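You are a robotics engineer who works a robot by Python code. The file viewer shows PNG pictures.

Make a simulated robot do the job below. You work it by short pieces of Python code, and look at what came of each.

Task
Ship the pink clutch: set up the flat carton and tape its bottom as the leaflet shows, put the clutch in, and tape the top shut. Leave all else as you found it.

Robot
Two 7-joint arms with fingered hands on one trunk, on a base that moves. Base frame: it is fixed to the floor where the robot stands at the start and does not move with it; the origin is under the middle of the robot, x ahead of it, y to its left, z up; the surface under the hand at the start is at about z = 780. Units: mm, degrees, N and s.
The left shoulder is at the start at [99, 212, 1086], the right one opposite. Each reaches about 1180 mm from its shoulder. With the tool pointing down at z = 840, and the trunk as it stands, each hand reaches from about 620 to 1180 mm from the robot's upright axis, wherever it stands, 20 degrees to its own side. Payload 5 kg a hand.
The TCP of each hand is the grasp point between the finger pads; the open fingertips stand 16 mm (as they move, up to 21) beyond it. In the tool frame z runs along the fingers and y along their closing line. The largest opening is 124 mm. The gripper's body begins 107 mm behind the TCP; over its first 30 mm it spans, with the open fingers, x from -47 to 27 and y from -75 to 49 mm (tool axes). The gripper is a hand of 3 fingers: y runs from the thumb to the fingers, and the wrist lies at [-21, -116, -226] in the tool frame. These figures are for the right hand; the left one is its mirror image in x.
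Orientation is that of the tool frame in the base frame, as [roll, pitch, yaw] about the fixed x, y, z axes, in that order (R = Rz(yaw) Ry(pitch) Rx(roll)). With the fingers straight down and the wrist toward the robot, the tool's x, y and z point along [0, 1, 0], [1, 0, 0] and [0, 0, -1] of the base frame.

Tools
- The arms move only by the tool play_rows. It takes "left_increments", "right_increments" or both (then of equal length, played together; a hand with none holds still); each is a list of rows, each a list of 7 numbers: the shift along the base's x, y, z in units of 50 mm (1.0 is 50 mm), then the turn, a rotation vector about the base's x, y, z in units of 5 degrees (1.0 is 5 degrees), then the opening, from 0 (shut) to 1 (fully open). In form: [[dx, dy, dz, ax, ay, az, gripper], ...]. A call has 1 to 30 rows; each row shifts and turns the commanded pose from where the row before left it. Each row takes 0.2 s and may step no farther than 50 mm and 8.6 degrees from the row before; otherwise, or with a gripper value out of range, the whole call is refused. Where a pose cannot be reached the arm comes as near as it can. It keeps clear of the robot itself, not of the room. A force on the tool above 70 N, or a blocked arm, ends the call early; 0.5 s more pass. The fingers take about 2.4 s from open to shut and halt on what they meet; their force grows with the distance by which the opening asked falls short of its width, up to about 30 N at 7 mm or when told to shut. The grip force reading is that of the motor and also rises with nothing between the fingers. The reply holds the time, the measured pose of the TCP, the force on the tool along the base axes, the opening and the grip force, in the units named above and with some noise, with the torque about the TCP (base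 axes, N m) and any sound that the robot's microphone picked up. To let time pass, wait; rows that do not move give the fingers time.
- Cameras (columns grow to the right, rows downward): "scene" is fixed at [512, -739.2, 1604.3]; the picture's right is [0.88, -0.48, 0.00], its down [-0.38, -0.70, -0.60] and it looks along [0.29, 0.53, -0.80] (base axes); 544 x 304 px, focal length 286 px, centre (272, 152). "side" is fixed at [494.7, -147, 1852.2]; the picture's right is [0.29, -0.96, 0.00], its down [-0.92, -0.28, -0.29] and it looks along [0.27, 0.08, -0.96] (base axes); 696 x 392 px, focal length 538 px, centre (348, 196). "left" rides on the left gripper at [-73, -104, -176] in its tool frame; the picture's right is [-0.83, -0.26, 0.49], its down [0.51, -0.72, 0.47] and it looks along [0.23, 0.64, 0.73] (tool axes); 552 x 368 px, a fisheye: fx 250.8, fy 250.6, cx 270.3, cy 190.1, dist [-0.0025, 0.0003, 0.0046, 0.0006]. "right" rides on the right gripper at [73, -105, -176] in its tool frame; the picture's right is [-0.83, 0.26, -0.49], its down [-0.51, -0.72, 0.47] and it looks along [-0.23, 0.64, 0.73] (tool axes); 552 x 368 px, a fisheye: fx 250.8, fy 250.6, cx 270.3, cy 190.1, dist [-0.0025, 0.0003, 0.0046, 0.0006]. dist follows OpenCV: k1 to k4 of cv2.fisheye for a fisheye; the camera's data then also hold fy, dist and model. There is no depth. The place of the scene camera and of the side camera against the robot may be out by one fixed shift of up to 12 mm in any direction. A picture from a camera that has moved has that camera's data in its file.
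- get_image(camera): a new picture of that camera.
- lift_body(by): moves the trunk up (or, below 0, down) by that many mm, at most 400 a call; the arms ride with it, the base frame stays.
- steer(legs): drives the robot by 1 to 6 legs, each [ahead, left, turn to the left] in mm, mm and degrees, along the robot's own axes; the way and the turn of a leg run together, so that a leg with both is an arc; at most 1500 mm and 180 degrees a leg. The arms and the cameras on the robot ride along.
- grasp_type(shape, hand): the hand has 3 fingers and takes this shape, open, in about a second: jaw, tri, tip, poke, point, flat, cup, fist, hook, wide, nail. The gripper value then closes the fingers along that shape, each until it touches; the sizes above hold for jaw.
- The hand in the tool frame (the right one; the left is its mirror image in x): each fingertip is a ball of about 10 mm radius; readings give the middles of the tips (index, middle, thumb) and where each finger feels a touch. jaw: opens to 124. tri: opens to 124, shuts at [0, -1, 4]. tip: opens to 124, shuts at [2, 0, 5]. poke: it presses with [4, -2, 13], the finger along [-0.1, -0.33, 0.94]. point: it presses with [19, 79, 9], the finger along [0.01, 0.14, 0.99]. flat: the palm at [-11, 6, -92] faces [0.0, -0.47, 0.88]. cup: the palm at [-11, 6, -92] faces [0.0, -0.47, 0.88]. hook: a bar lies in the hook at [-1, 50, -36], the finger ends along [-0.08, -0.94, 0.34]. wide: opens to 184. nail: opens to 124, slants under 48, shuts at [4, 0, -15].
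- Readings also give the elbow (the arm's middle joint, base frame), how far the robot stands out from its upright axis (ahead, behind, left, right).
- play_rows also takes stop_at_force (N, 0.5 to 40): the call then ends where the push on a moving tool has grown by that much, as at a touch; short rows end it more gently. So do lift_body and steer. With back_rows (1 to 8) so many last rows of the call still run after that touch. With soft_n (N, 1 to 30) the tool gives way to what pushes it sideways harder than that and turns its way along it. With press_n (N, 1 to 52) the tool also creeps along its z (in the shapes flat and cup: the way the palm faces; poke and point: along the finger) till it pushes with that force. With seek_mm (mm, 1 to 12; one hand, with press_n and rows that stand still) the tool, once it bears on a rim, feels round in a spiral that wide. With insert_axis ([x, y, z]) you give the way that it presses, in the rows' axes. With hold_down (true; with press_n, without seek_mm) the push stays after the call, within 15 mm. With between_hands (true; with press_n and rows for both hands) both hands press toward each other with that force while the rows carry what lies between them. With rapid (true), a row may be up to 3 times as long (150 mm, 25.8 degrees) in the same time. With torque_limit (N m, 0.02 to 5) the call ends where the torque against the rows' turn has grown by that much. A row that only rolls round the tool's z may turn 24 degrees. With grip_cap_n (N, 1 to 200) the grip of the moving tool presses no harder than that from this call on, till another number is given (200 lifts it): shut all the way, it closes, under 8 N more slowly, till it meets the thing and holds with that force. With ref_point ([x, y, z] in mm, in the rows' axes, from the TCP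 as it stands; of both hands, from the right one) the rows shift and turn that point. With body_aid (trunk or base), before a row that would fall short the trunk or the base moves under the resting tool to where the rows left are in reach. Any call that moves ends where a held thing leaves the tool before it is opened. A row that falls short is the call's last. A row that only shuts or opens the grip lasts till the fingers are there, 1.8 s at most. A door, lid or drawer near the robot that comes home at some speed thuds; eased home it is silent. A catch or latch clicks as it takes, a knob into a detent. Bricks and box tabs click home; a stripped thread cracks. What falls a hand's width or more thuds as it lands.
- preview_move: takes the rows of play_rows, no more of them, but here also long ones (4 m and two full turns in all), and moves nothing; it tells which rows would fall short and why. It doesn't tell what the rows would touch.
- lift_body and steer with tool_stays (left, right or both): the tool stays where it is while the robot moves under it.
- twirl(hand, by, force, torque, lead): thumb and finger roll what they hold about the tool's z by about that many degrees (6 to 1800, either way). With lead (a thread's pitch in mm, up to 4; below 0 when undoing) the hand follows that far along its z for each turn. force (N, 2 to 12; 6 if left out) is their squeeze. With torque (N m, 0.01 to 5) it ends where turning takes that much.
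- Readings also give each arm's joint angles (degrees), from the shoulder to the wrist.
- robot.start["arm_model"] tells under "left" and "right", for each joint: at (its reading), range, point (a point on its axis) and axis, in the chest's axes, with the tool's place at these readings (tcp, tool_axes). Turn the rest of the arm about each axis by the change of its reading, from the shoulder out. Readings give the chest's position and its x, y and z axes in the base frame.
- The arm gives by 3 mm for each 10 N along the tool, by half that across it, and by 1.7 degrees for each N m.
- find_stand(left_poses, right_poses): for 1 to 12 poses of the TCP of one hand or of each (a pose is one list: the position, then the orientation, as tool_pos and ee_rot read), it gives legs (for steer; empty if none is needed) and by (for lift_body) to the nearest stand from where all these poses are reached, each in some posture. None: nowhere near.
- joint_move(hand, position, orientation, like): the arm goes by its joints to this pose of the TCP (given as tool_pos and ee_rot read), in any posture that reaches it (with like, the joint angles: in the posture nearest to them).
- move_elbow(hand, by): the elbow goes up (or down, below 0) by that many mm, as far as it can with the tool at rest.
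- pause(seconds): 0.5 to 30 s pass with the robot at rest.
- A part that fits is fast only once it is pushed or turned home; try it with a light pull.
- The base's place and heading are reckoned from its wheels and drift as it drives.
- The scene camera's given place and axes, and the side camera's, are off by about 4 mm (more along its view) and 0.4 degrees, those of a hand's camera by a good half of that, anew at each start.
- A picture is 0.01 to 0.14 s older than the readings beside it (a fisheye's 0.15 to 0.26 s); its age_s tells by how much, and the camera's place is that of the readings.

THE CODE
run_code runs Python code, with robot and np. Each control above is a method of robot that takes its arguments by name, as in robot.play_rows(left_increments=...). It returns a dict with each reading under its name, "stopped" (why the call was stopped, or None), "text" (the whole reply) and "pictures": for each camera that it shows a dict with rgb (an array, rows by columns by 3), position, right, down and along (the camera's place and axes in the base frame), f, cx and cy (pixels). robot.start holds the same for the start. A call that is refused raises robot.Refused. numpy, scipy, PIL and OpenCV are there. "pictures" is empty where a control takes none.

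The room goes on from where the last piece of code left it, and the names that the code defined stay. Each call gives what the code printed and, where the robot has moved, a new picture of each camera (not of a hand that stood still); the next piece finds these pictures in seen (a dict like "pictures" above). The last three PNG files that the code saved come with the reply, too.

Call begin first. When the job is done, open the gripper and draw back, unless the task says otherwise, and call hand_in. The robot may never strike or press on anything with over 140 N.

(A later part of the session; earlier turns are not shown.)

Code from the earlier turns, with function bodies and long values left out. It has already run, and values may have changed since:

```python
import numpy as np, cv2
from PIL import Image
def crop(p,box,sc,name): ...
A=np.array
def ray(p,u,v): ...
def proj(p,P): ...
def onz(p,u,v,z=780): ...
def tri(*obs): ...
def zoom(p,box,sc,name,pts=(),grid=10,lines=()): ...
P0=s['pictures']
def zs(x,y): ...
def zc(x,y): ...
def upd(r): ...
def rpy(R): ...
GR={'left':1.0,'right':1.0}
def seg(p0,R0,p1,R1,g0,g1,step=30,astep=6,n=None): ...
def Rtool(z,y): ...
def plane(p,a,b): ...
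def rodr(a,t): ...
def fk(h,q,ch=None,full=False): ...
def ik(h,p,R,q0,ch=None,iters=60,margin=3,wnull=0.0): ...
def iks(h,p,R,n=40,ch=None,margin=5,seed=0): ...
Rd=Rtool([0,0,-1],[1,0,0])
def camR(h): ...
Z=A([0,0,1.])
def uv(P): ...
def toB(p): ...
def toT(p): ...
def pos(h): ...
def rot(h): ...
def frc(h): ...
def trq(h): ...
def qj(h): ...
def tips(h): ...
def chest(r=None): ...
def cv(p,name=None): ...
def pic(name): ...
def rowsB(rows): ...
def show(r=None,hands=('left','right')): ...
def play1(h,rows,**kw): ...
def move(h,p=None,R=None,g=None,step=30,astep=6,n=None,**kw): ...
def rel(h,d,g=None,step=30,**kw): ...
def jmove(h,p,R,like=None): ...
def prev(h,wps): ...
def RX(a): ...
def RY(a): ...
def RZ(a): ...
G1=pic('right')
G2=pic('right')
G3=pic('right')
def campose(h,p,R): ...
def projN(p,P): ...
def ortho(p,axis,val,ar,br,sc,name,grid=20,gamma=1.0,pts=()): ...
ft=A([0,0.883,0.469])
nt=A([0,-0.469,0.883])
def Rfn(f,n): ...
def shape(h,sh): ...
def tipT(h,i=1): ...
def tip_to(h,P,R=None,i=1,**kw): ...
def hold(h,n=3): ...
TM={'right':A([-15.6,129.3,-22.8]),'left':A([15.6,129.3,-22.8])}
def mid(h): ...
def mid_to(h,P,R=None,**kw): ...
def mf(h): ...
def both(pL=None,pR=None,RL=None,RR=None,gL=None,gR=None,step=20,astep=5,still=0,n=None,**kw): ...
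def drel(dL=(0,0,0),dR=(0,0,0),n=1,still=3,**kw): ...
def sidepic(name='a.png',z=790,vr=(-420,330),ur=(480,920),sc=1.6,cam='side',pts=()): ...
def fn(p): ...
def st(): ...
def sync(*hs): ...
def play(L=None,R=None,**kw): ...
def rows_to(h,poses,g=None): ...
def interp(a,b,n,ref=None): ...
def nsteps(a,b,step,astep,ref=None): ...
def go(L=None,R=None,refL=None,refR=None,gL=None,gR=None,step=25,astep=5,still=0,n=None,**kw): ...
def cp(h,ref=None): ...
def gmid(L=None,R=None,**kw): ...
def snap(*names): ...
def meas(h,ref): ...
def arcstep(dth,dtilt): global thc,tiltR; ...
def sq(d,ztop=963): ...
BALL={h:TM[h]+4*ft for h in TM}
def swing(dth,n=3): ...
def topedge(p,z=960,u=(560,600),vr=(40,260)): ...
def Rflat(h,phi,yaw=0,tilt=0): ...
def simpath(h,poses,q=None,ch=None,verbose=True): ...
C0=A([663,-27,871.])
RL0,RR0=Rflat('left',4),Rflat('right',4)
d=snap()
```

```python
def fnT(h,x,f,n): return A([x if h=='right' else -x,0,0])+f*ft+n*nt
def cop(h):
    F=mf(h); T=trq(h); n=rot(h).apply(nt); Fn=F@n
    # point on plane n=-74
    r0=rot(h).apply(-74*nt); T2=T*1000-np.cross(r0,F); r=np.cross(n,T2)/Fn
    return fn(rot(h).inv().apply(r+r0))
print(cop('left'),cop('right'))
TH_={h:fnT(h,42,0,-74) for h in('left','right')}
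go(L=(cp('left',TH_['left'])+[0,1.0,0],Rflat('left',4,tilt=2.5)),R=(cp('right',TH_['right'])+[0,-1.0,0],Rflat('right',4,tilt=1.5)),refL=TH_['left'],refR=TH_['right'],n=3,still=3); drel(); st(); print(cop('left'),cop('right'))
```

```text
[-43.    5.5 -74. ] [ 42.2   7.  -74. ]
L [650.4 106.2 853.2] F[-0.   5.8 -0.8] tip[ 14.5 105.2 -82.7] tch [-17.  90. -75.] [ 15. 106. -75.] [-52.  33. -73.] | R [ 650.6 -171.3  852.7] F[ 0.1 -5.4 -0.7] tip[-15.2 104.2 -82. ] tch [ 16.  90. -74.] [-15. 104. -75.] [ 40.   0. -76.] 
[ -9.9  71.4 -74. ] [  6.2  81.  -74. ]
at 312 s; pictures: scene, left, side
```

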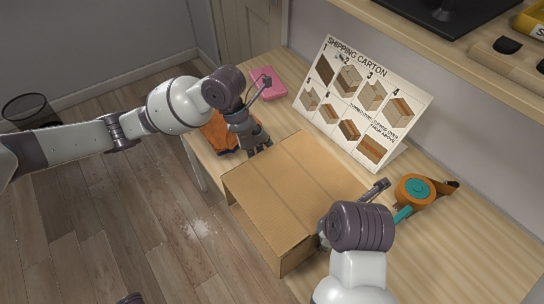

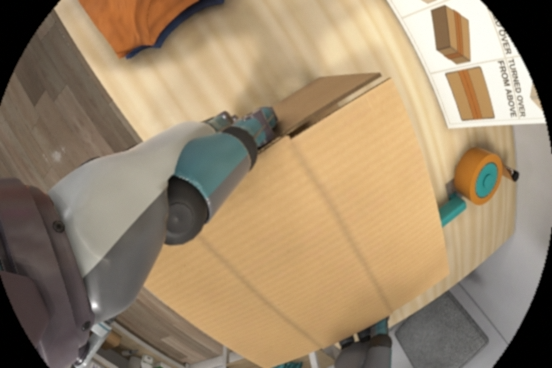

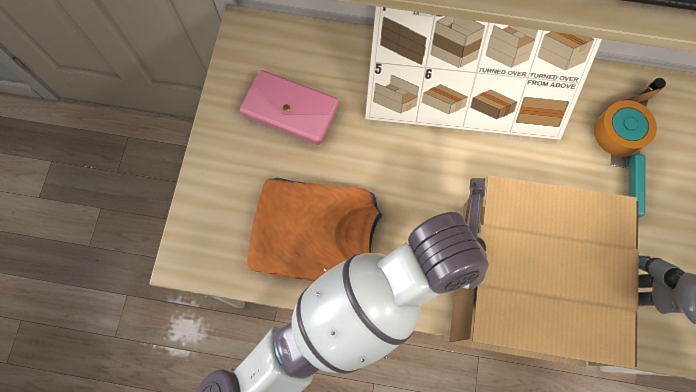

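```python
def carry(C,steps,press=6):
    """steps: list of (dpos, rotvec deg) per row, about centre C (table frame)"""
    L=[list(A(d,float)/50)+list(A(w,float)/5)+[GR['left']] for d,w in steps]
    R=[list(A(d,float)/50)+list(A(w,float)/5)+[GR['right']] for d,w in steps]
    return play(L,R,press_n=press,between_hands=True,ref_point=A(C,float)-pos('right'))
C=A([665,-32.5,871.5])
Cloc=rot('right').inv().apply(C-pos('right'))
def Cnow(): return pos('right')+rot('right').apply(Cloc)
r=carry(C,[([2,0,6],[0,0,0])]*10+[([0,0,0],[0,0,0])]*2); st(); print(Cnow(),cop('left'),cop('right')); show()
```

```text
L [671.3 108.3 913.8] F[ 0.2  6.1 -0.3] tip[ 14.5 105.2 -82.7] tch [-16.  92. -74.] [ 15. 105. -75.] [-51.  33. -74.] | R [ 669.6 -172.2  913.2] F[-0.5 -6.  -0.9] tip[-15.2 104.2 -82. ] tch [ 16.  91. -75.] [-15. 106. -75.] - 
[684.  -33.4 932. ] [-10.2  75.3 -74. ] [ -3.3  82.8 -74. ]
t 314.8 stopped: None
  left [ 679.4   30.9 1020.7] z [0.03, -0.9, -0.44] y [0.06, 0.44, -0.9] F [-0.2  6.  -0.2] T [0.45, 0.01, 0.08] gap 0.0 gf 0.1 q [73, 30, -31, 113, 74, -105, 147] elb [397, 440, 958]
  right [ 678.   -92.5 1018.3] z [0.03, 0.89, -0.46] y [0.06, -0.46, -0.89] F [-0.4 -6.1 -0.7] T [-0.44, -0.01, -0.05] gap 119.1 gf 0.1 q [74, 39, -32, 113, 79, -102, 144] elb [373, -499, 987]
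    left_mean force : [-0.58, 6.05, -0.29]
    left_touch : [[-16.1, 116.1, -22.4], [15.2, 127.6, -17.2], [-51.3, 63.9, -50.2]]
    right_mean force : [0.29, -6.0, -0.89]
    right_touch : [[16.5, 115.1, -23.3], [-14.7, 128.4, -16.4], None]
at 315 s; pictures: scene, right, left, side
```

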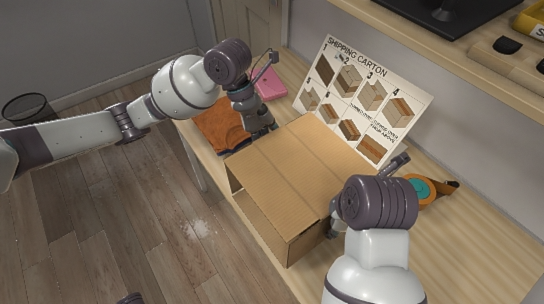

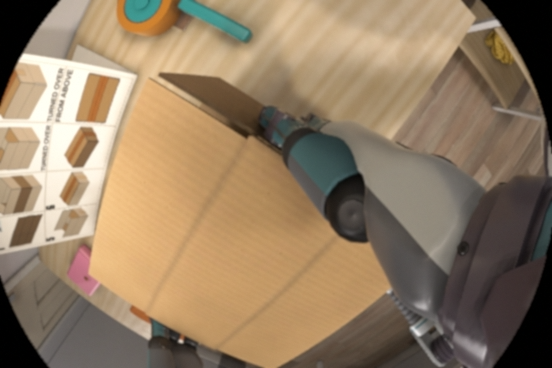

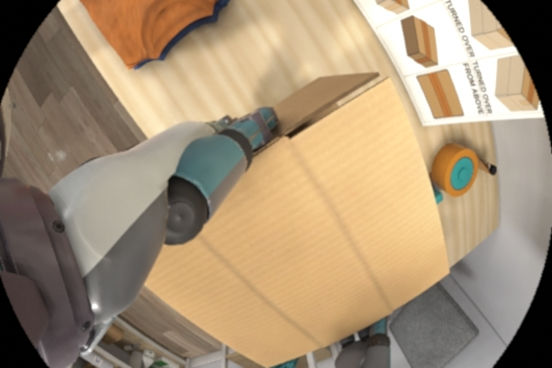

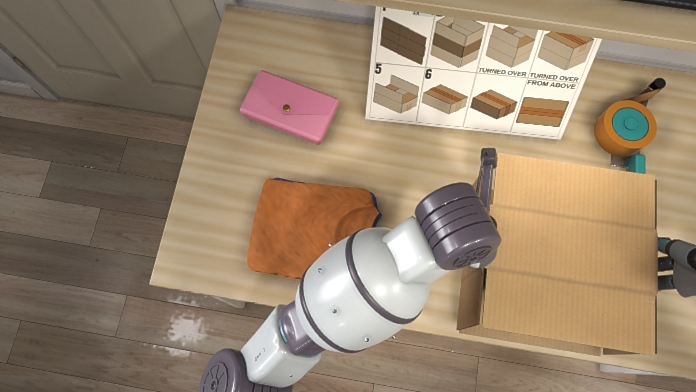

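```python
steps=[([3,0,4],[0,-3,0])]*10+[([1,0,0],[0,-3,0])]*5+[([0,0,0],[0,0,0])]*2
r=carry(Cnow(),steps); st(); print(Cnow())
if not r['stopped'] and mf('left')[1]>3:
    steps=[([0,0,0],[0,-3,0])]*10+[([0,0,-5],[0,-3,0])]*5+[([0,0,0],[0,0,0])]*2
    r=carry(Cnow(),steps); st(); print(Cnow()); show()
d=snap()
```

```text
L [725.2 109.2 949.6] F[ 0.2  5.7 -0.8] tip[ 14.5 105.2 -82.7] tch [-17.  91. -73.] [ 16. 105. -74.] - | R [ 723.2 -170.2  948.5] F[-0.1 -5.8 -0.9] tip[-15.2 104.2 -82. ] tch [ 16.  92. -74.] [-15. 105. -75.] [ 34.  -8. -81.] 
[720.7 -31.3 971.8]
L [738.8 108.5 934. ] F[-0.3  5.8 -0.8] tip[ 14.5 105.2 -82.7] tch [-16.  91. -74.] [ 15. 104. -74.] - | R [ 737.7 -170.9  931.1] F[-0.1 -5.7 -0.1] tip[-15.2 104.2 -82. ] tch [ 17.  91. -74.] [-17. 105. -75.] [ 37.  -6. -80.] 
[718.7 -32.1 945.5]
t 322.7 stopped: None
  left [632.   30.9 942.3] z [0.44, -0.9, 0.03] y [0.9, 0.44, 0.06] F [-0.1  5.2  0.1] T [-0.09, 0.1, 0.48] gap 119.1 gf 0.1 q [24, 28, -24, 126, -11, -18, 122] elb [75, 430, 804]
  right [632.5 -91.3 940. ] z [0.46, 0.89, 0.03] y [0.89, -0.46, 0.06] F [ 0.6 -5.8 -0.9] T [0.11, 0.07, -0.44] gap 0.1 gf 0.2 q [20, 33, -18, 126, -3, -14, 120] elb [55, -461, 823]
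    left_mean force : [-1.04, 5.75, -0.8]
    left_touch : [[-16.4, 115.4, -22.9], [14.9, 126.5, -16.2], None]
    right_mean force : [0.6, -5.71, -0.14]
    right_touch : [[17.2, 114.8, -23.0], [-16.6, 127.8, -16.8], [37.1, 31.6, -73.3]]
at 323 s; pictures: scene, right, left, side
```

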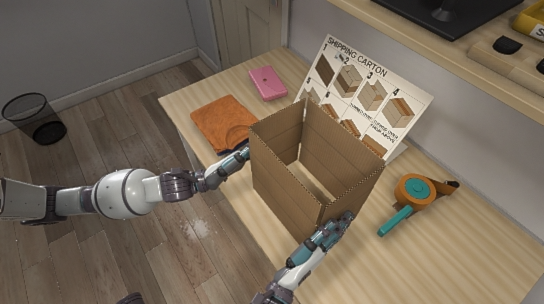

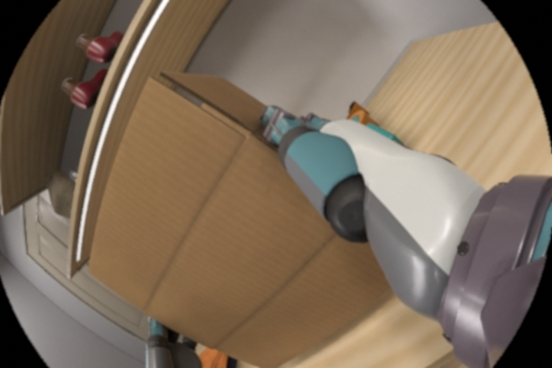

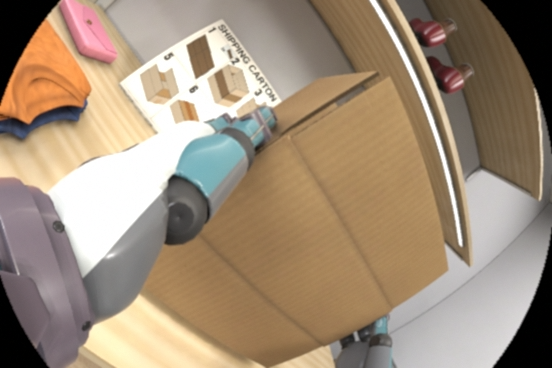

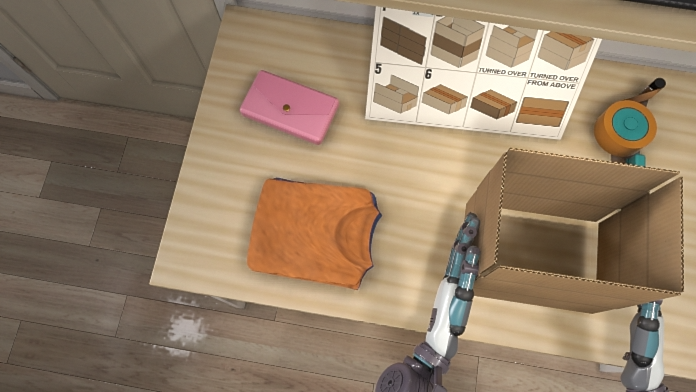

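```python
c=Cnow(); dd=A([700,5,926])-c
r=carry(c,[(dd/8,[0,0,0])]*8+[([0,0,0],[0,0,0])]*3); st(); print(Cnow())
for i in range(8):
    drel([0,0,-1.2],[0,0,-1.2]); print(Cnow(),mf('left'),mf('right'))
    if mf('left')[2]+mf('right')[2]>0.3: break
drel([0,25,0],[0,-25,0],n=8); st()
d=snap(); ortho(d['side'],'z',1062,(-180,200),(560,850),2.5,'a.png')
```

```text
L [719.  146.  915.6] F[-0.1  6.1 -0.7] tip[ 15.2 105.4 -84.2] tch [-16.  92. -75.] [ 15. 105. -75.] [-34.  -8. -80.] | R [ 719.7 -133.5  913.2] F[ 0.1 -6.2 -1. ] tip[-15.2 104.2 -82. ] tch [ 17.  90. -74.] [-15. 105. -75.] [ 40.   1. -76.] 
[700.7   5.2 927.9]
[701.3   5.9 926.1] [-0.   5.8 -0.9] [ 0.2 -5.4 -0.9]
[701.3   5.8 925.8] [-0.2  6.3 -0.2] [ 0.1 -6.3 -0.7]
[701.2   4.4 924.8] [ 0.   6.  -0.7] [ 0.  -5.8 -0.8]
[700.8   5.6 921.5] [-0.1  5.6 -0.7] [ 0.1 -5.6 -0.9]
[701.9   4.2 922.9] [-0.1  6.  -0.7] [-0.1 -6.3 -0.7]
[702.    4.1 922.9] [ 0.1  6.5 -0.6] [ 0.3 -6.5 -0.8]
[701.1   5.6 918.9] [-0.2  6.3 -0.7] [-0.1 -6.1 -0.8]
[701.6   6.2 919. ] [ 0.1  6.  -0.5] [ 0.1 -6.2 -0.1]
L [720.2 166.  905.7] F[ 0.  -0.1 -0.2] tip[ 14.5 104.1 -82.7] tch - - - | R [ 720.2 -154.8  904.1] F[ 0.4  0.2 -0.1] tip[-15.2 104.2 -82. ] tch - - -
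at 339 s; pictures: scene, right, left, side, a.png
```

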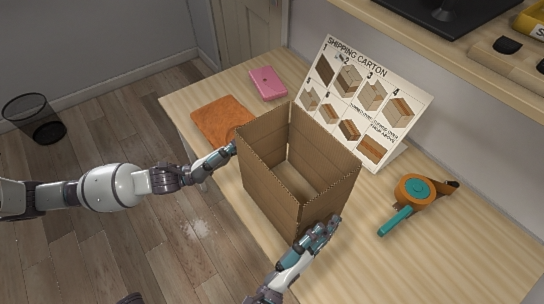

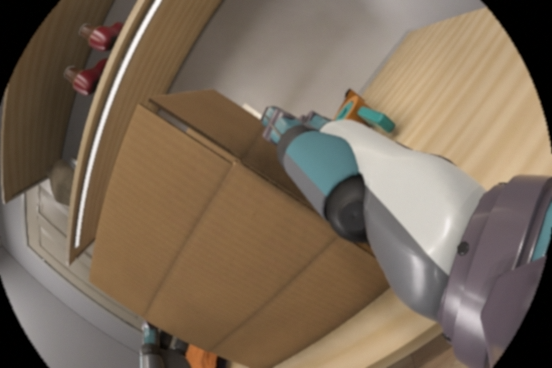

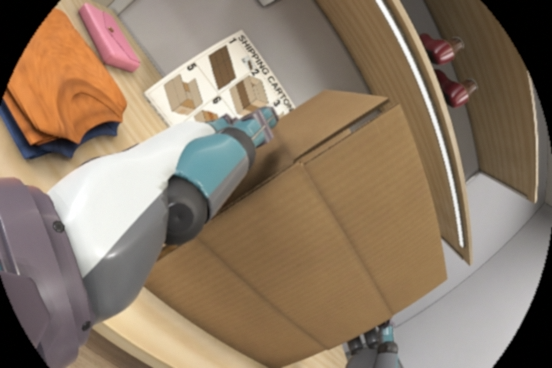

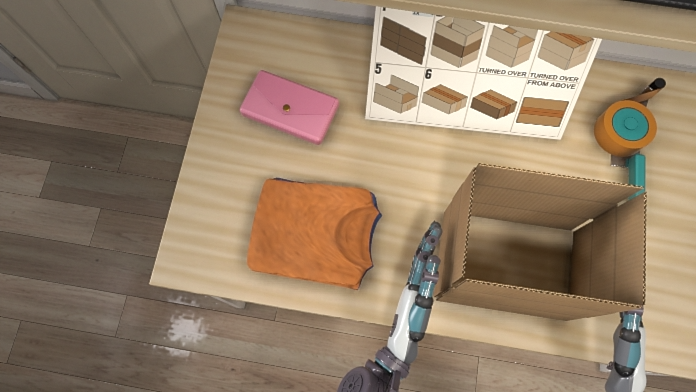

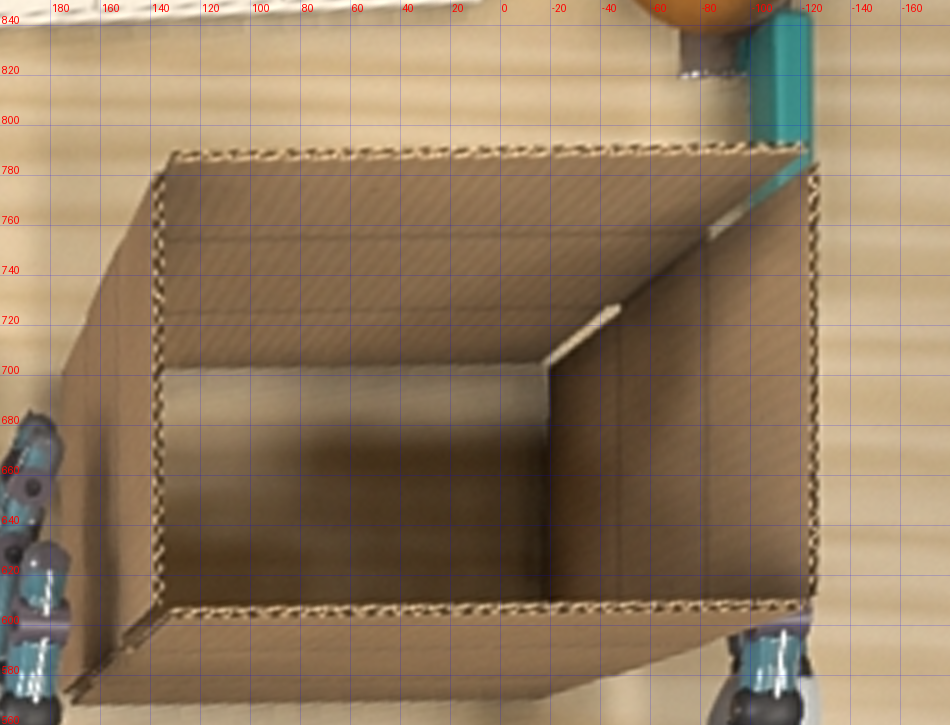

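```python
def flapball(hinge,inward,al,rho,off=10.5):
    a=np.radians(al); inward=A(inward,float)
    return A(hinge,float)+inward*(rho*np.sin(a)-off*np.cos(a))+Z*(rho*np.cos(a)+off*np.sin(a))
HL,HR=A([700,137,969.]),A([700,-125,969.])
for h,H,inw in(('left',HL,[0,-1,0]),('right',HR,[0,1,0])):
    R=Rflat(h,20,tilt=20)
    ps=[(A([720,H[1]*1.3,980])-Rflat(h,60,tilt=10).apply(BALL[h]),Rflat(h,60,tilt=10))]+[(flapball(H,inw,a,62)-R.apply(BALL[h]),R) for a in(-20,0,45,90,135)]
    simpath(h,ps)
```

```text
l [ 624.  117. 1053.] q [ 50.  64. -30. 137.  45. -41. 134.] e 0.2 elb [ 189.  636. 1035.] wr [ 458.  296. 1125.]
l [ 671.  129. 1150.] q [ 80.  58. -36. 117. 100. -71. 131.] e 0.0 elb [ 308.  608. 1089.] wr [ 601.  336. 1280.]
l [ 671.  108. 1157.] q [ 82.  56. -37. 118.  98. -72. 134.] e 0.0 elb [ 324.  598. 1088.] wr [ 601.  316. 1287.]
l [ 671.   61. 1146.] q [ 84.  52. -41. 119.  93. -71. 138.] e 0.0 elb [ 350.  574. 1076.] wr [ 601.  269. 1276.]
l [ 671.   36. 1106.] q [ 81.  50. -43. 120.  88. -68. 139.] e 0.0 elb [ 353.  563. 1055.] wr [ 601.  243. 1236.]
l [ 671.   47. 1059.] q [ 76.  51. -44. 119.  87. -65. 135.] e 0.0 elb [ 330.  572. 1039.] wr [ 601.  254. 1189.]
r [ 624. -102. 1053.] q [ 47.  58. -25. 137.  46. -46. 130.] e 0.1 elb [ 193. -609.  992.] wr [ 458. -280. 1125.]
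r [ 671. -117. 1150.] q [ 77.  54. -31. 117.  96. -75. 132.] e 0.2 elb [ 319. -588. 1062.] wr [ 601. -324. 1280.]
r [ 671.  -96. 1157.] q [ 79.  52. -33. 118.  95. -76. 135.] e 0.0 elb [ 335. -577. 1061.] wr [ 601. -304. 1287.]
r [ 671.  -49. 1146.] q [ 81.  48. -36. 119.  90. -75. 140.] e 0.0 elb [ 360. -552. 1050.] wr [ 601. -257. 1276.]
r [ 671.  -24. 1106.] q [ 78.  46. -39. 120.  85. -72. 140.] e 0.0 elb [ 360. -540. 1029.] wr [ 601. -231. 1236.]
r [ 671.  -35. 1059.] q [ 73.  48. -39. 119.  84. -69. 136.] e 0.0 elb [ 335. -549. 1012.] wr [ 601. -242. 1189.]
at 339 s; pictures: none, as the robot has not moved
```

```python
def gball(L=None,R=None,**kw): return go(L,R,BALL['left'],BALL['right'],**kw)
HL,HR=A([695,137,969.]),A([695,-125,969.])
sync()
gball(L=([720,190,980],Rflat('left',60,tilt=10)),R=([720,-180,980],Rflat('right',60,tilt=10)))
RLk,RRk=Rflat('left',20,tilt=20),Rflat('right',20,tilt=20)
gball(L=(flapball(HL,[0,-1,0],-15,64),RLk),R=(flapball(HR,[0,1,0],-15,64),RRk),still=2)
def foldarc(a0,a1,HL,HR,RL,RR,rho=64,da=5,still=3,inL=(0,-1,0),inR=(0,1,0)):
    n=max(1,int(abs(a1-a0)/da)); al=list(a0+(a1-a0)*np.arange(1,n+1)/n)+[a1]*still
    L=rows_to('left',[(flapball(HL,inL,a,rho)-RL.apply(BALL['left']),RL) for a in al]) if HL is not None else None
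    R=rows_to('right',[(flapball(HR,inR,a,rho)-RR.apply(BALL['right']),RR) for a in al]) if HR is not None else None
    r=play(L,R); print(a1,end=' '); st(); return max(np.linalg.norm(mf('left')),np.linalg.norm(mf('right')))<5 and not r['stopped']
a=-15
for a1 in (5,20,35,50,70,90):
    if not foldarc(a,a1,HL,HR,RLk,RRk): break
    a=a1
d=snap()
```

```text
5 L [ 694.1  144.  1037.7] F[-0.1  0.9  0.4] tip[ 15.1 103.2 -84. ] tch - [ 15. 108. -75.] - | R [ 694.4 -132.8 1037.1] F[ 0.1 -0.7  0.1] tip[-15.2 104.2 -82. ] tch - [-14. 108. -74.] - 
20 L [ 693.7  129.5 1037.1] F[-0.2  3.3  0.1] tip[ 15.2 103.9 -85.1] tch - [ 16. 109. -78.] - | R [ 693.7 -116.9 1035.3] F[ 0.2 -3.3  0. ] tip[-15.4 103.5 -83.6] tch - [-16. 108. -77.] - 
35 L [ 693.7  114.7 1031.1] F[0.2 4.9 0.6] tip[ 15.6 104.2 -82.4] tch - [ 16. 109. -78.] - | R [ 693.9 -100.5 1031.3] F[-0.3 -4.6  1.1] tip[-14.8 105.5 -84. ] tch - [-16. 110. -79.] - 
50 L [ 693.8  100.9 1022.7] F[-0.3  5.1  2.1] tip[ 15.6 104.2 -82.4] tch - [ 20. 113. -83.] - | R [ 694.9  -88.1 1023.2] F[-0.4 -4.9  1.1] tip[-14.8 103.5 -81.4] tch - [-20. 114. -83.] -
at 350 s; pictures: scene, right, left, side
```

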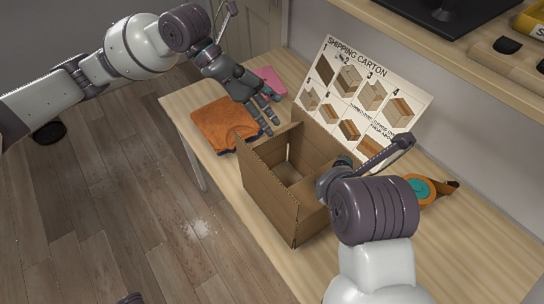

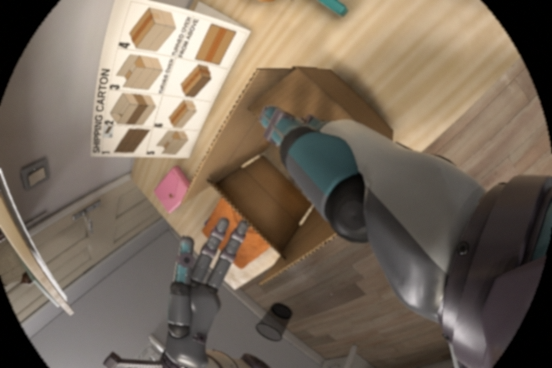

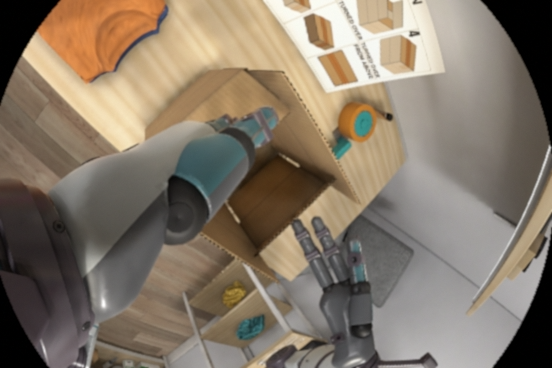

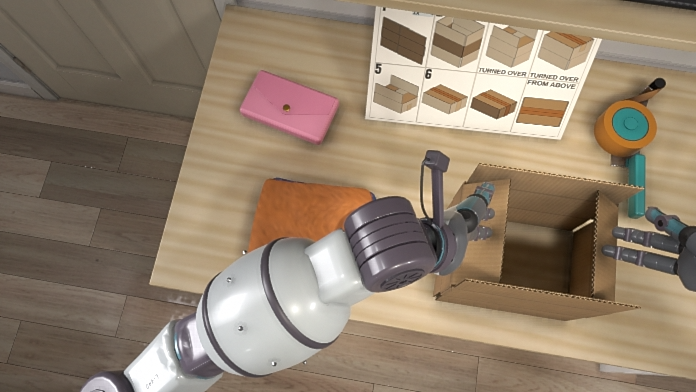

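```python
a=50
for a1 in (65,80,95,110,125):
    foldarc(a,a1,HL,HR,RLk,RRk); a=a1
    if max(np.linalg.norm(mf('left')),np.linalg.norm(mf('right')))>9: break
d=snap()
```

```text
65 L [ 693.5   87.2 1010.9] F[-0.1  3.3  3.2] tip[ 14.7 103.1 -81. ] tch - [ 20. 114. -83.] - | R [ 694.   -75.5 1010.7] F[ 0.1 -3.3  3.2] tip[-14.8 103.5 -81.4] tch - [-21. 115. -85.] - 
80 L [692.2  80.2 995.9] F[-0.4  1.7  3.6] tip[ 15.3 104.3 -80.9] tch - [ 21. 115. -84.] - | R [695.1 -66.7 996.9] F[-0.1 -2.3  3. ] tip[-15.3 103.6 -82.3] tch - [-20. 114. -85.] - 
95 L [693.3  74.9 980. ] F[-0.9  0.4  3.4] tip[ 14.2 104.  -83.6] tch - [ 21. 115. -87.] - | R [693.1 -61.  979.1] F[ 0.3 -0.7  3. ] tip[-14.  103.6 -79.1] tch - [-21. 115. -84.] - 
110 L [693.9  72.  962.8] F[ 0.1 -1.3  2.7] tip[ 15.4 104.4 -82. ] tch - [ 21. 115. -86.] - | R [693.  -62.9 963. ] F[-0.7  0.2  3. ] tip[-14.9 104.1 -82.9] tch - [-21. 115. -86.] - 
125 L [693.6  79.2 946.6] F[ 0.3 -1.1  3.1] tip[ 16.1 104.  -78.2] tch - [ 22. 114. -83.] - | R [695.7 -67.4 946.2] F[-0.5  0.7  3.4] tip[-14.2 103.4 -81.1] tch - [-21. 115. -85.] -
at 359 s; pictures: scene, right, left, side
```

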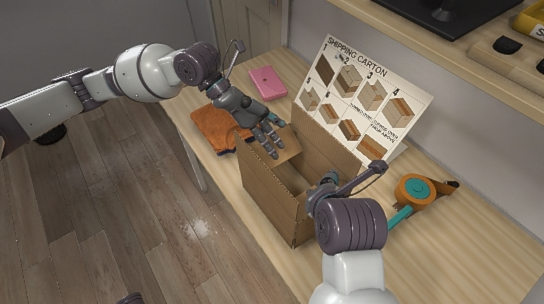

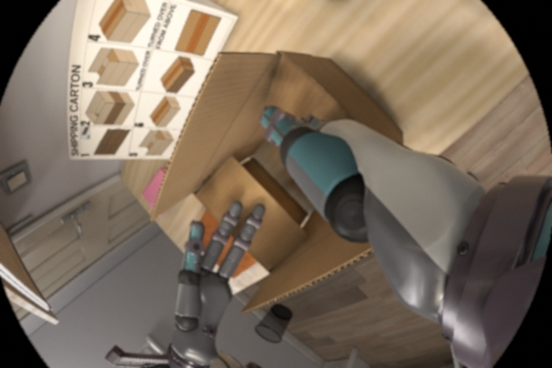

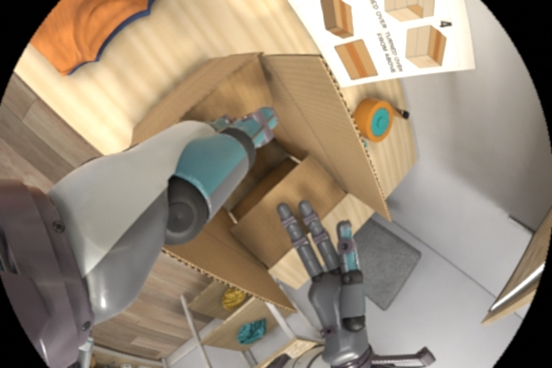

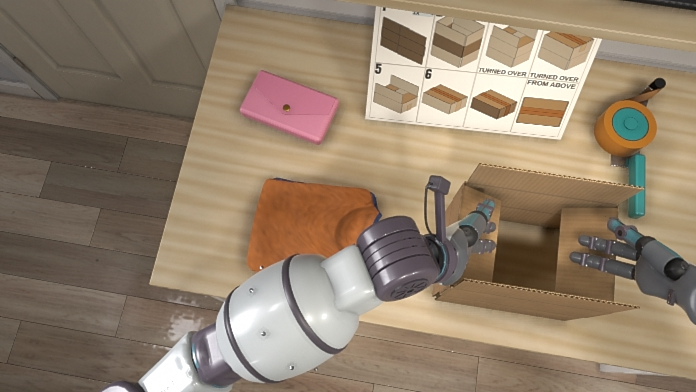

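```python
for a1 in (110,100,90,80,70,60):
    foldarc(a,a1,HL,HR,RLk,RRk); a=a1
d=snap('side','scene','left','right')
```

```text
110 L [692.3  76.  961. ] F[-0.1 -0.2  1.6] tip[ 14.8 104.  -84. ] tch - [ 20. 115. -87.] - | R [695.3 -63.6 960.5] F[0.  0.5 1.5] tip[-16.  104.3 -83. ] tch - [-21. 115. -87.] - 
100 L [692.1  73.1 971.1] F[ 0.1 -0.1  1. ] tip[ 14.8 104.3 -82.1] tch - [ 21. 115. -86.] - | R [693.3 -62.5 973.4] F[0.  0.2 0.8] tip[-15.3 105.  -78.5] tch - [-22. 114. -84.] - 
90 L [693.5  73.6 983.8] F[-0.3 -0.1  0.5] tip[ 14.  105.  -81.8] tch - [ 21. 114. -86.] - | R [694.4 -62.7 984.1] F[0.2 0.1 0.2] tip[-14.9 105.  -83.6] tch - [-21. 116. -88.] - 
80 L [693.4  78.3 993.9] F[-0.4  0.   0.1] tip[ 14.8 104.1 -82.2] tch - - - | R [695.8 -64.6 993.9] F[-0.2 -0.5  0.1] tip[-15.1 104.8 -82.3] tch - - - 
70 L [ 693.    81.  1004.7] F[0.3 0.2 0.1] tip[ 14.8 104.1 -82.2] tch - - - | R [ 694.   -70.1 1003.8] F[-0.2 -0.2  0.3] tip[-15.1 104.8 -82.3] tch - - - 
60 L [ 693.3   90.2 1013.3] F[-0.3 -0.1 -0.2] tip[ 14.8 104.1 -82.2] tch - - - | R [ 693.5  -77.  1014.3] F[-0.   0.1  0.1] tip[-15.1 104.8 -82.3] tch - - -
at 367 s; pictures: scene, right, left, side
```

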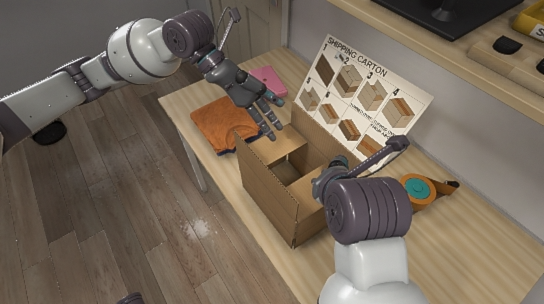

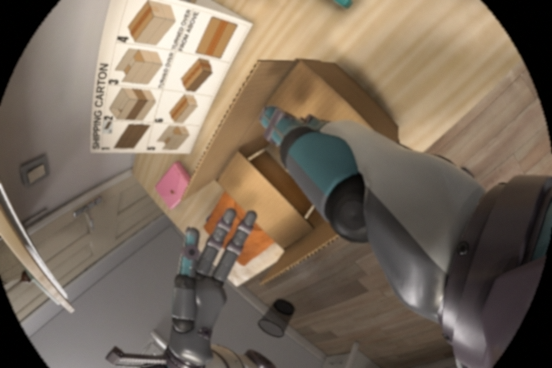

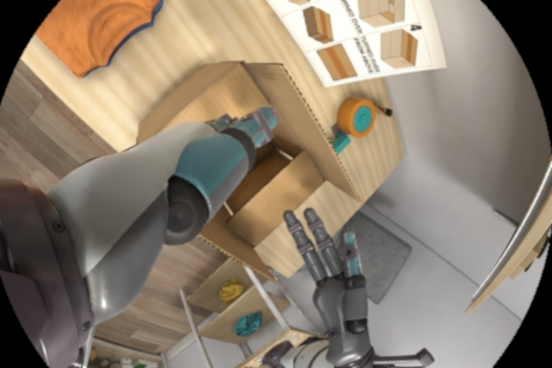

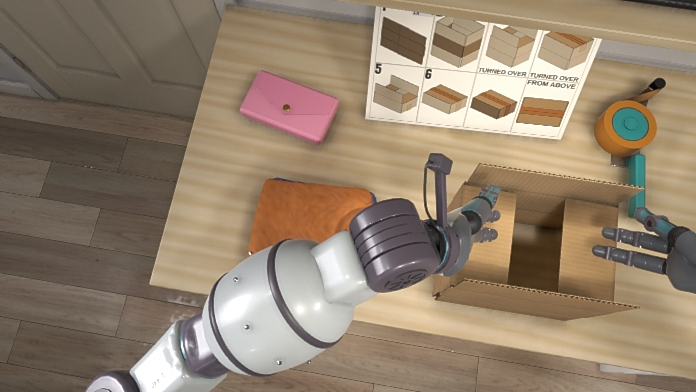

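```python
def hstack(ims,name):
    im=Image.new('RGB',(sum(i.width for i in ims),max(i.height for i in ims))); x=0
    for i in ims: im.paste(i,(x,0)); x+=i.width
    im.save(name)
Sg=cv(P0['side'],'side'); Cg=cv(P0['scene'],'scene')
print('hub',tri((Sg,630.5,123.5),(G1,100,193),(G2,136.5,178),(G3,165,157.5)))
print('roller',tri((Sg,660,83),(G1,196,155),(G2,191,165),(G3,204,152.5)))
hstack([ortho(p,'z',838,(-320,-130),(810,1170),2.6,None,gamma=0.7) for p in(Sg,G1,G2)],'a.png')
zoom(G2,(60,130,220,310),6,'b.png')
```

```text
hub (array([1018.3, -210.2,  837.6]), [1.2, 1.7, 1.4, 3.1])
roller (array([1120.7, -268.9,  836.8]), [1.1, 2.3, 2.1, 3.6])
at 367 s; pictures: a.png, b.png
```

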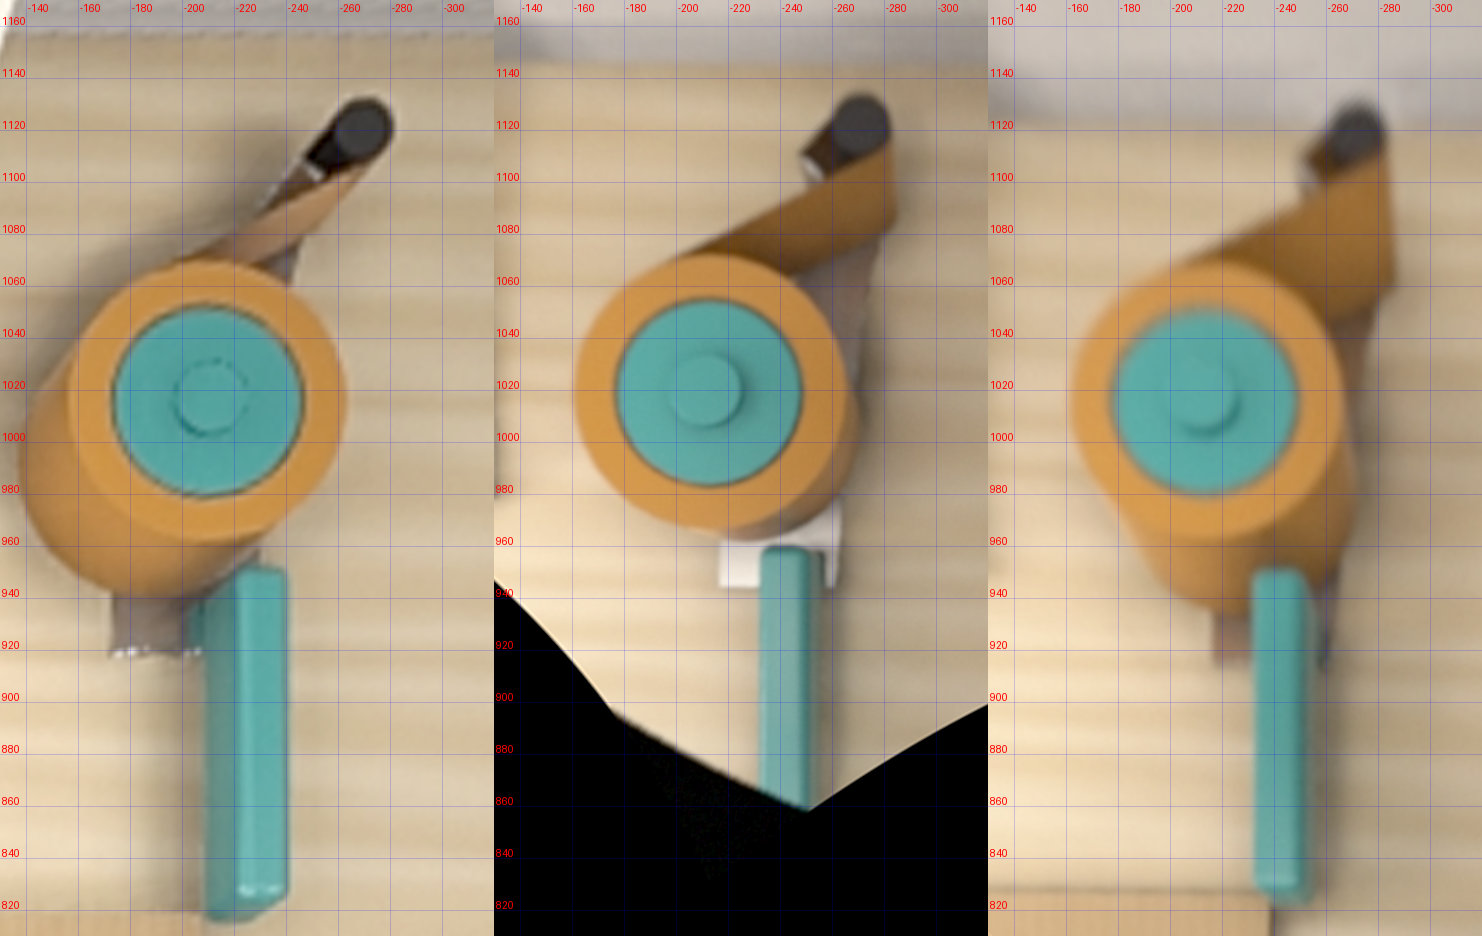

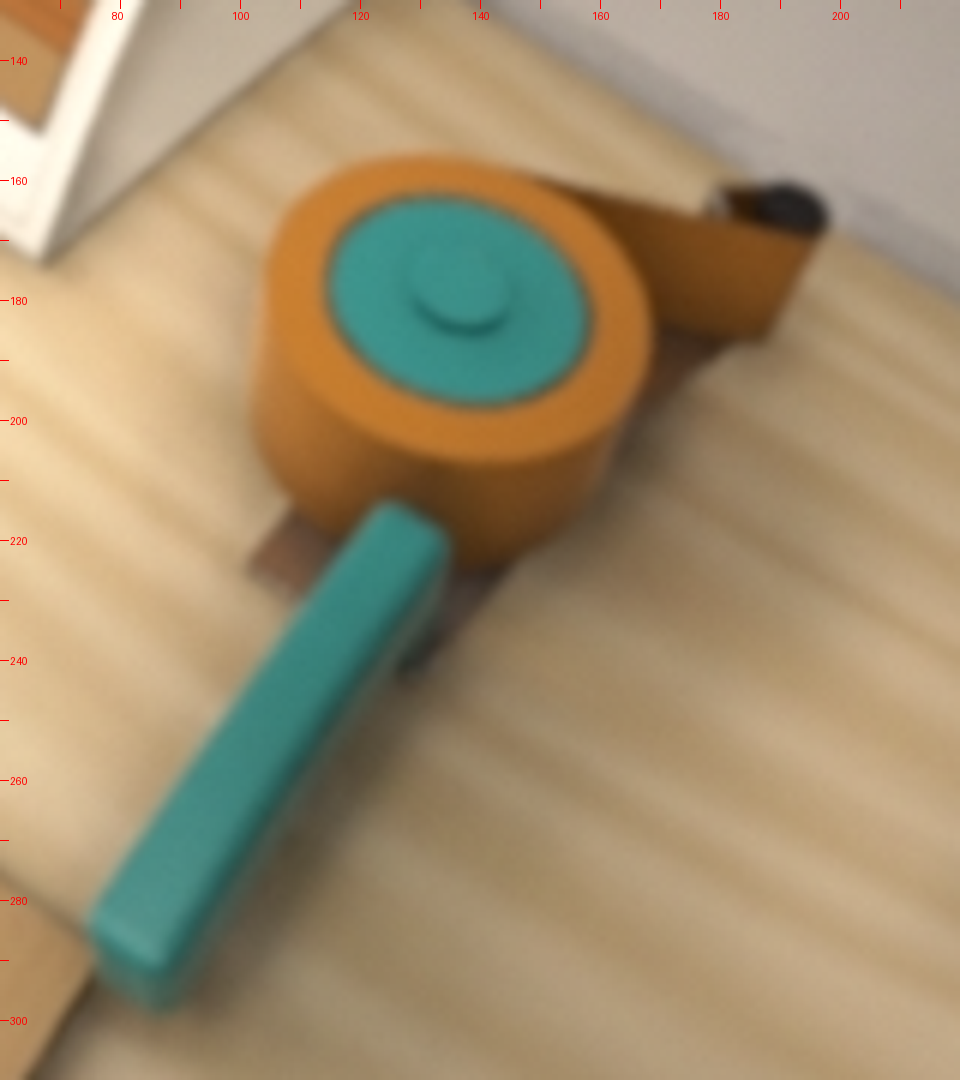

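```python
gball(L=([695,200,1050],None),R=([695,-200,1050],None))
gball(L=([690,290,1020],Rflat('left',45,tilt=20)),R=([690,-260,1100],Rflat('right',45,tilt=20)))
d=snap(); ortho(d['side'],'z',1062,(-180,200),(560,850),2.5,'a.png')
Cc=A([698,6,0.])
def pinchpose(a,c,z): 
    R=RZ(a)*Rd; return (A(c,float)+RZ(a).apply([-91.5,0,0])+Z*z,R)
ps=[(A([600,-250,1110.]),Rd),pinchpose(0,Cc,1110),pinchpose(0,Cc,1045)]+[pinchpose(a,Cc+A([0,-26,0])*a/90,1045) for a in(30,60,90)]+[pinchpose(90,Cc+[0,-26,0],1110)]
simpath('right',ps); show()
```

```text
r [ 600. -250. 1110.] q [ 88.  62. -39. 134.  63. -99.  57.] e 0.0 elb [ 300. -621. 1134.] wr [ 484. -271. 1335.]
r [ 606.    6. 1110.] q [ 109.   31.  -66.  128.   57. -109.   82.] e 0.0 elb [ 496. -430. 1179.] wr [ 491.  -15. 1335.]
r [ 606.    6. 1045.] q [ 104.   33.  -70.  129.   50. -106.   83.] e 0.0 elb [ 485. -440. 1143.] wr [ 491.  -15. 1270.]
r [ 619.  -48. 1045.] q [102.  47. -66. 129.  61. -81.  48.] e 0.1 elb [ 415. -536. 1150.] wr [ 529. -125. 1271.]
r [ 652.  -91. 1045.] q [101.  52. -65. 117.  85. -68.   3.] e 0.0 elb [ 387. -565. 1156.] wr [ 613. -202. 1270.]
r [ 698. -112. 1045.] q [102.  46. -64. 100. 105. -77. -39.] e 0.0 elb [ 420. -532. 1152.] wr [ 719. -227. 1270.]
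r [ 698. -112. 1110.] q [107.  45. -62.  99. 108. -81. -37.] e 0.0 elb [ 431. -525. 1180.] wr [ 719. -227. 1335.]
t 371.0 stopped: None
  left [ 606.8  250.5 1123.5] z [0.09, -0.99, -0.1] y [0.7, 0.14, -0.7] F [0.4 0.6 0.8] T [-0.02, -0.02, 0.03] gap 0.2 gf 0.0 q [44, 88, -18, 126, 117, -34, 91] elb [116, 690, 1220]
  right [ 608.4 -221.1 1203.3] z [0.1, 0.99, -0.1] y [0.7, -0.14, -0.7] F [-0.2 -0.7  0.2] T [0.03, 0.03, 0.01] gap 0.0 gf 0.1 q [50, 73, -5, 127, 102, -56, 110] elb [159, -668, 1114]
at 371 s; pictures: scene, right, left, side, a.png
```

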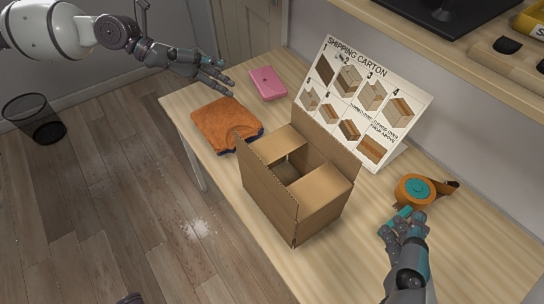

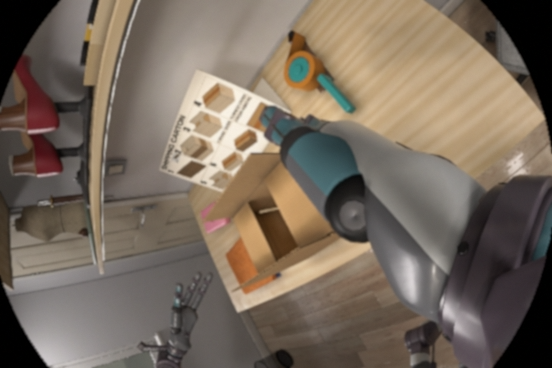

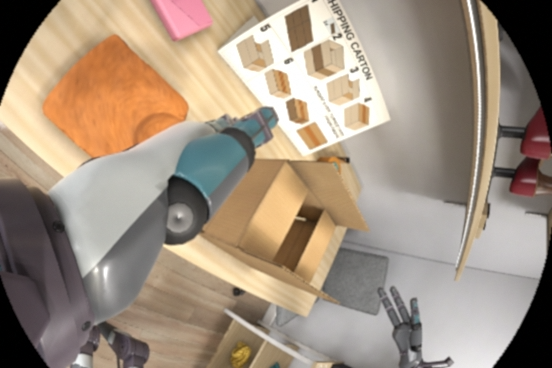

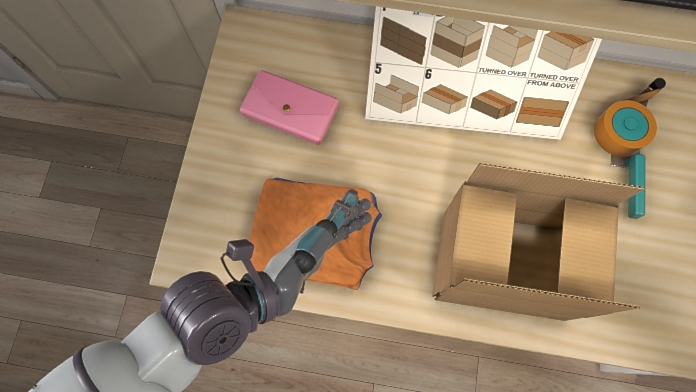

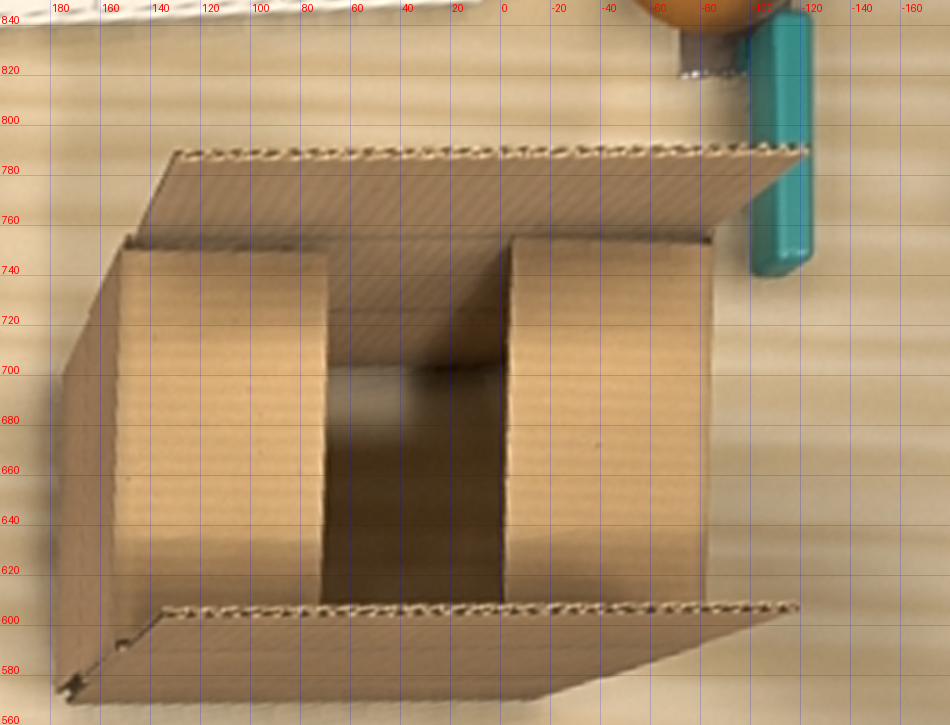

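```python
def elbow(h,by):
    r=upd(robot.move_elbow(hand=h,by=by)); return r
elbow('left',-200); show(hands=['left'])
shape('right','jaw')
go(R=([620,-230,1130],Rd),gR=0.4); go(R=([606.5,6,1110],Rd),still=2); show(hands=['right'])
p=pic('right'); zoom(p,(100,100,400,368),3,'a.png',lines=[([606,134,1062],[607.5,-119,1062])],pts=tips('right'))
print(tips('right'))
```

```text
t 373.3 stopped: None
  left [ 607.7  250.3 1123.2] z [0.1, -0.99, -0.1] y [0.7, 0.14, -0.7] F [-0.5  1.1  0.5] T [0.04, -0.02, 0.06] gap 0.2 gf 0.0 q [34, 63, 7, 126, 98, -61, 102] elb [135, 642, 1023]
t 382.0 stopped: None
  right [ 606.6    6.4 1111.2] z [0.0, 0.0, -1.0] y [1.0, 0.0, 0.0] F [-0.5  0.2  0.3] T [-0.0, -0.03, 0.0] gap 48.9 gf 0.1 q [117, 34, -74, 128, 61, -103, 86] elb [493, -449, 1236]
    left_mean force : [-0.28, 0.15, 0.03]
    right_mean force : [0.39, 0.7, 0.16]
[[ 639.7   14.7 1106.3]
 [ 640.2   -9.3 1106.9]
 [ 572.     6.5 1107.9]]
at 382 s; pictures: scene, right, side, a.png
```

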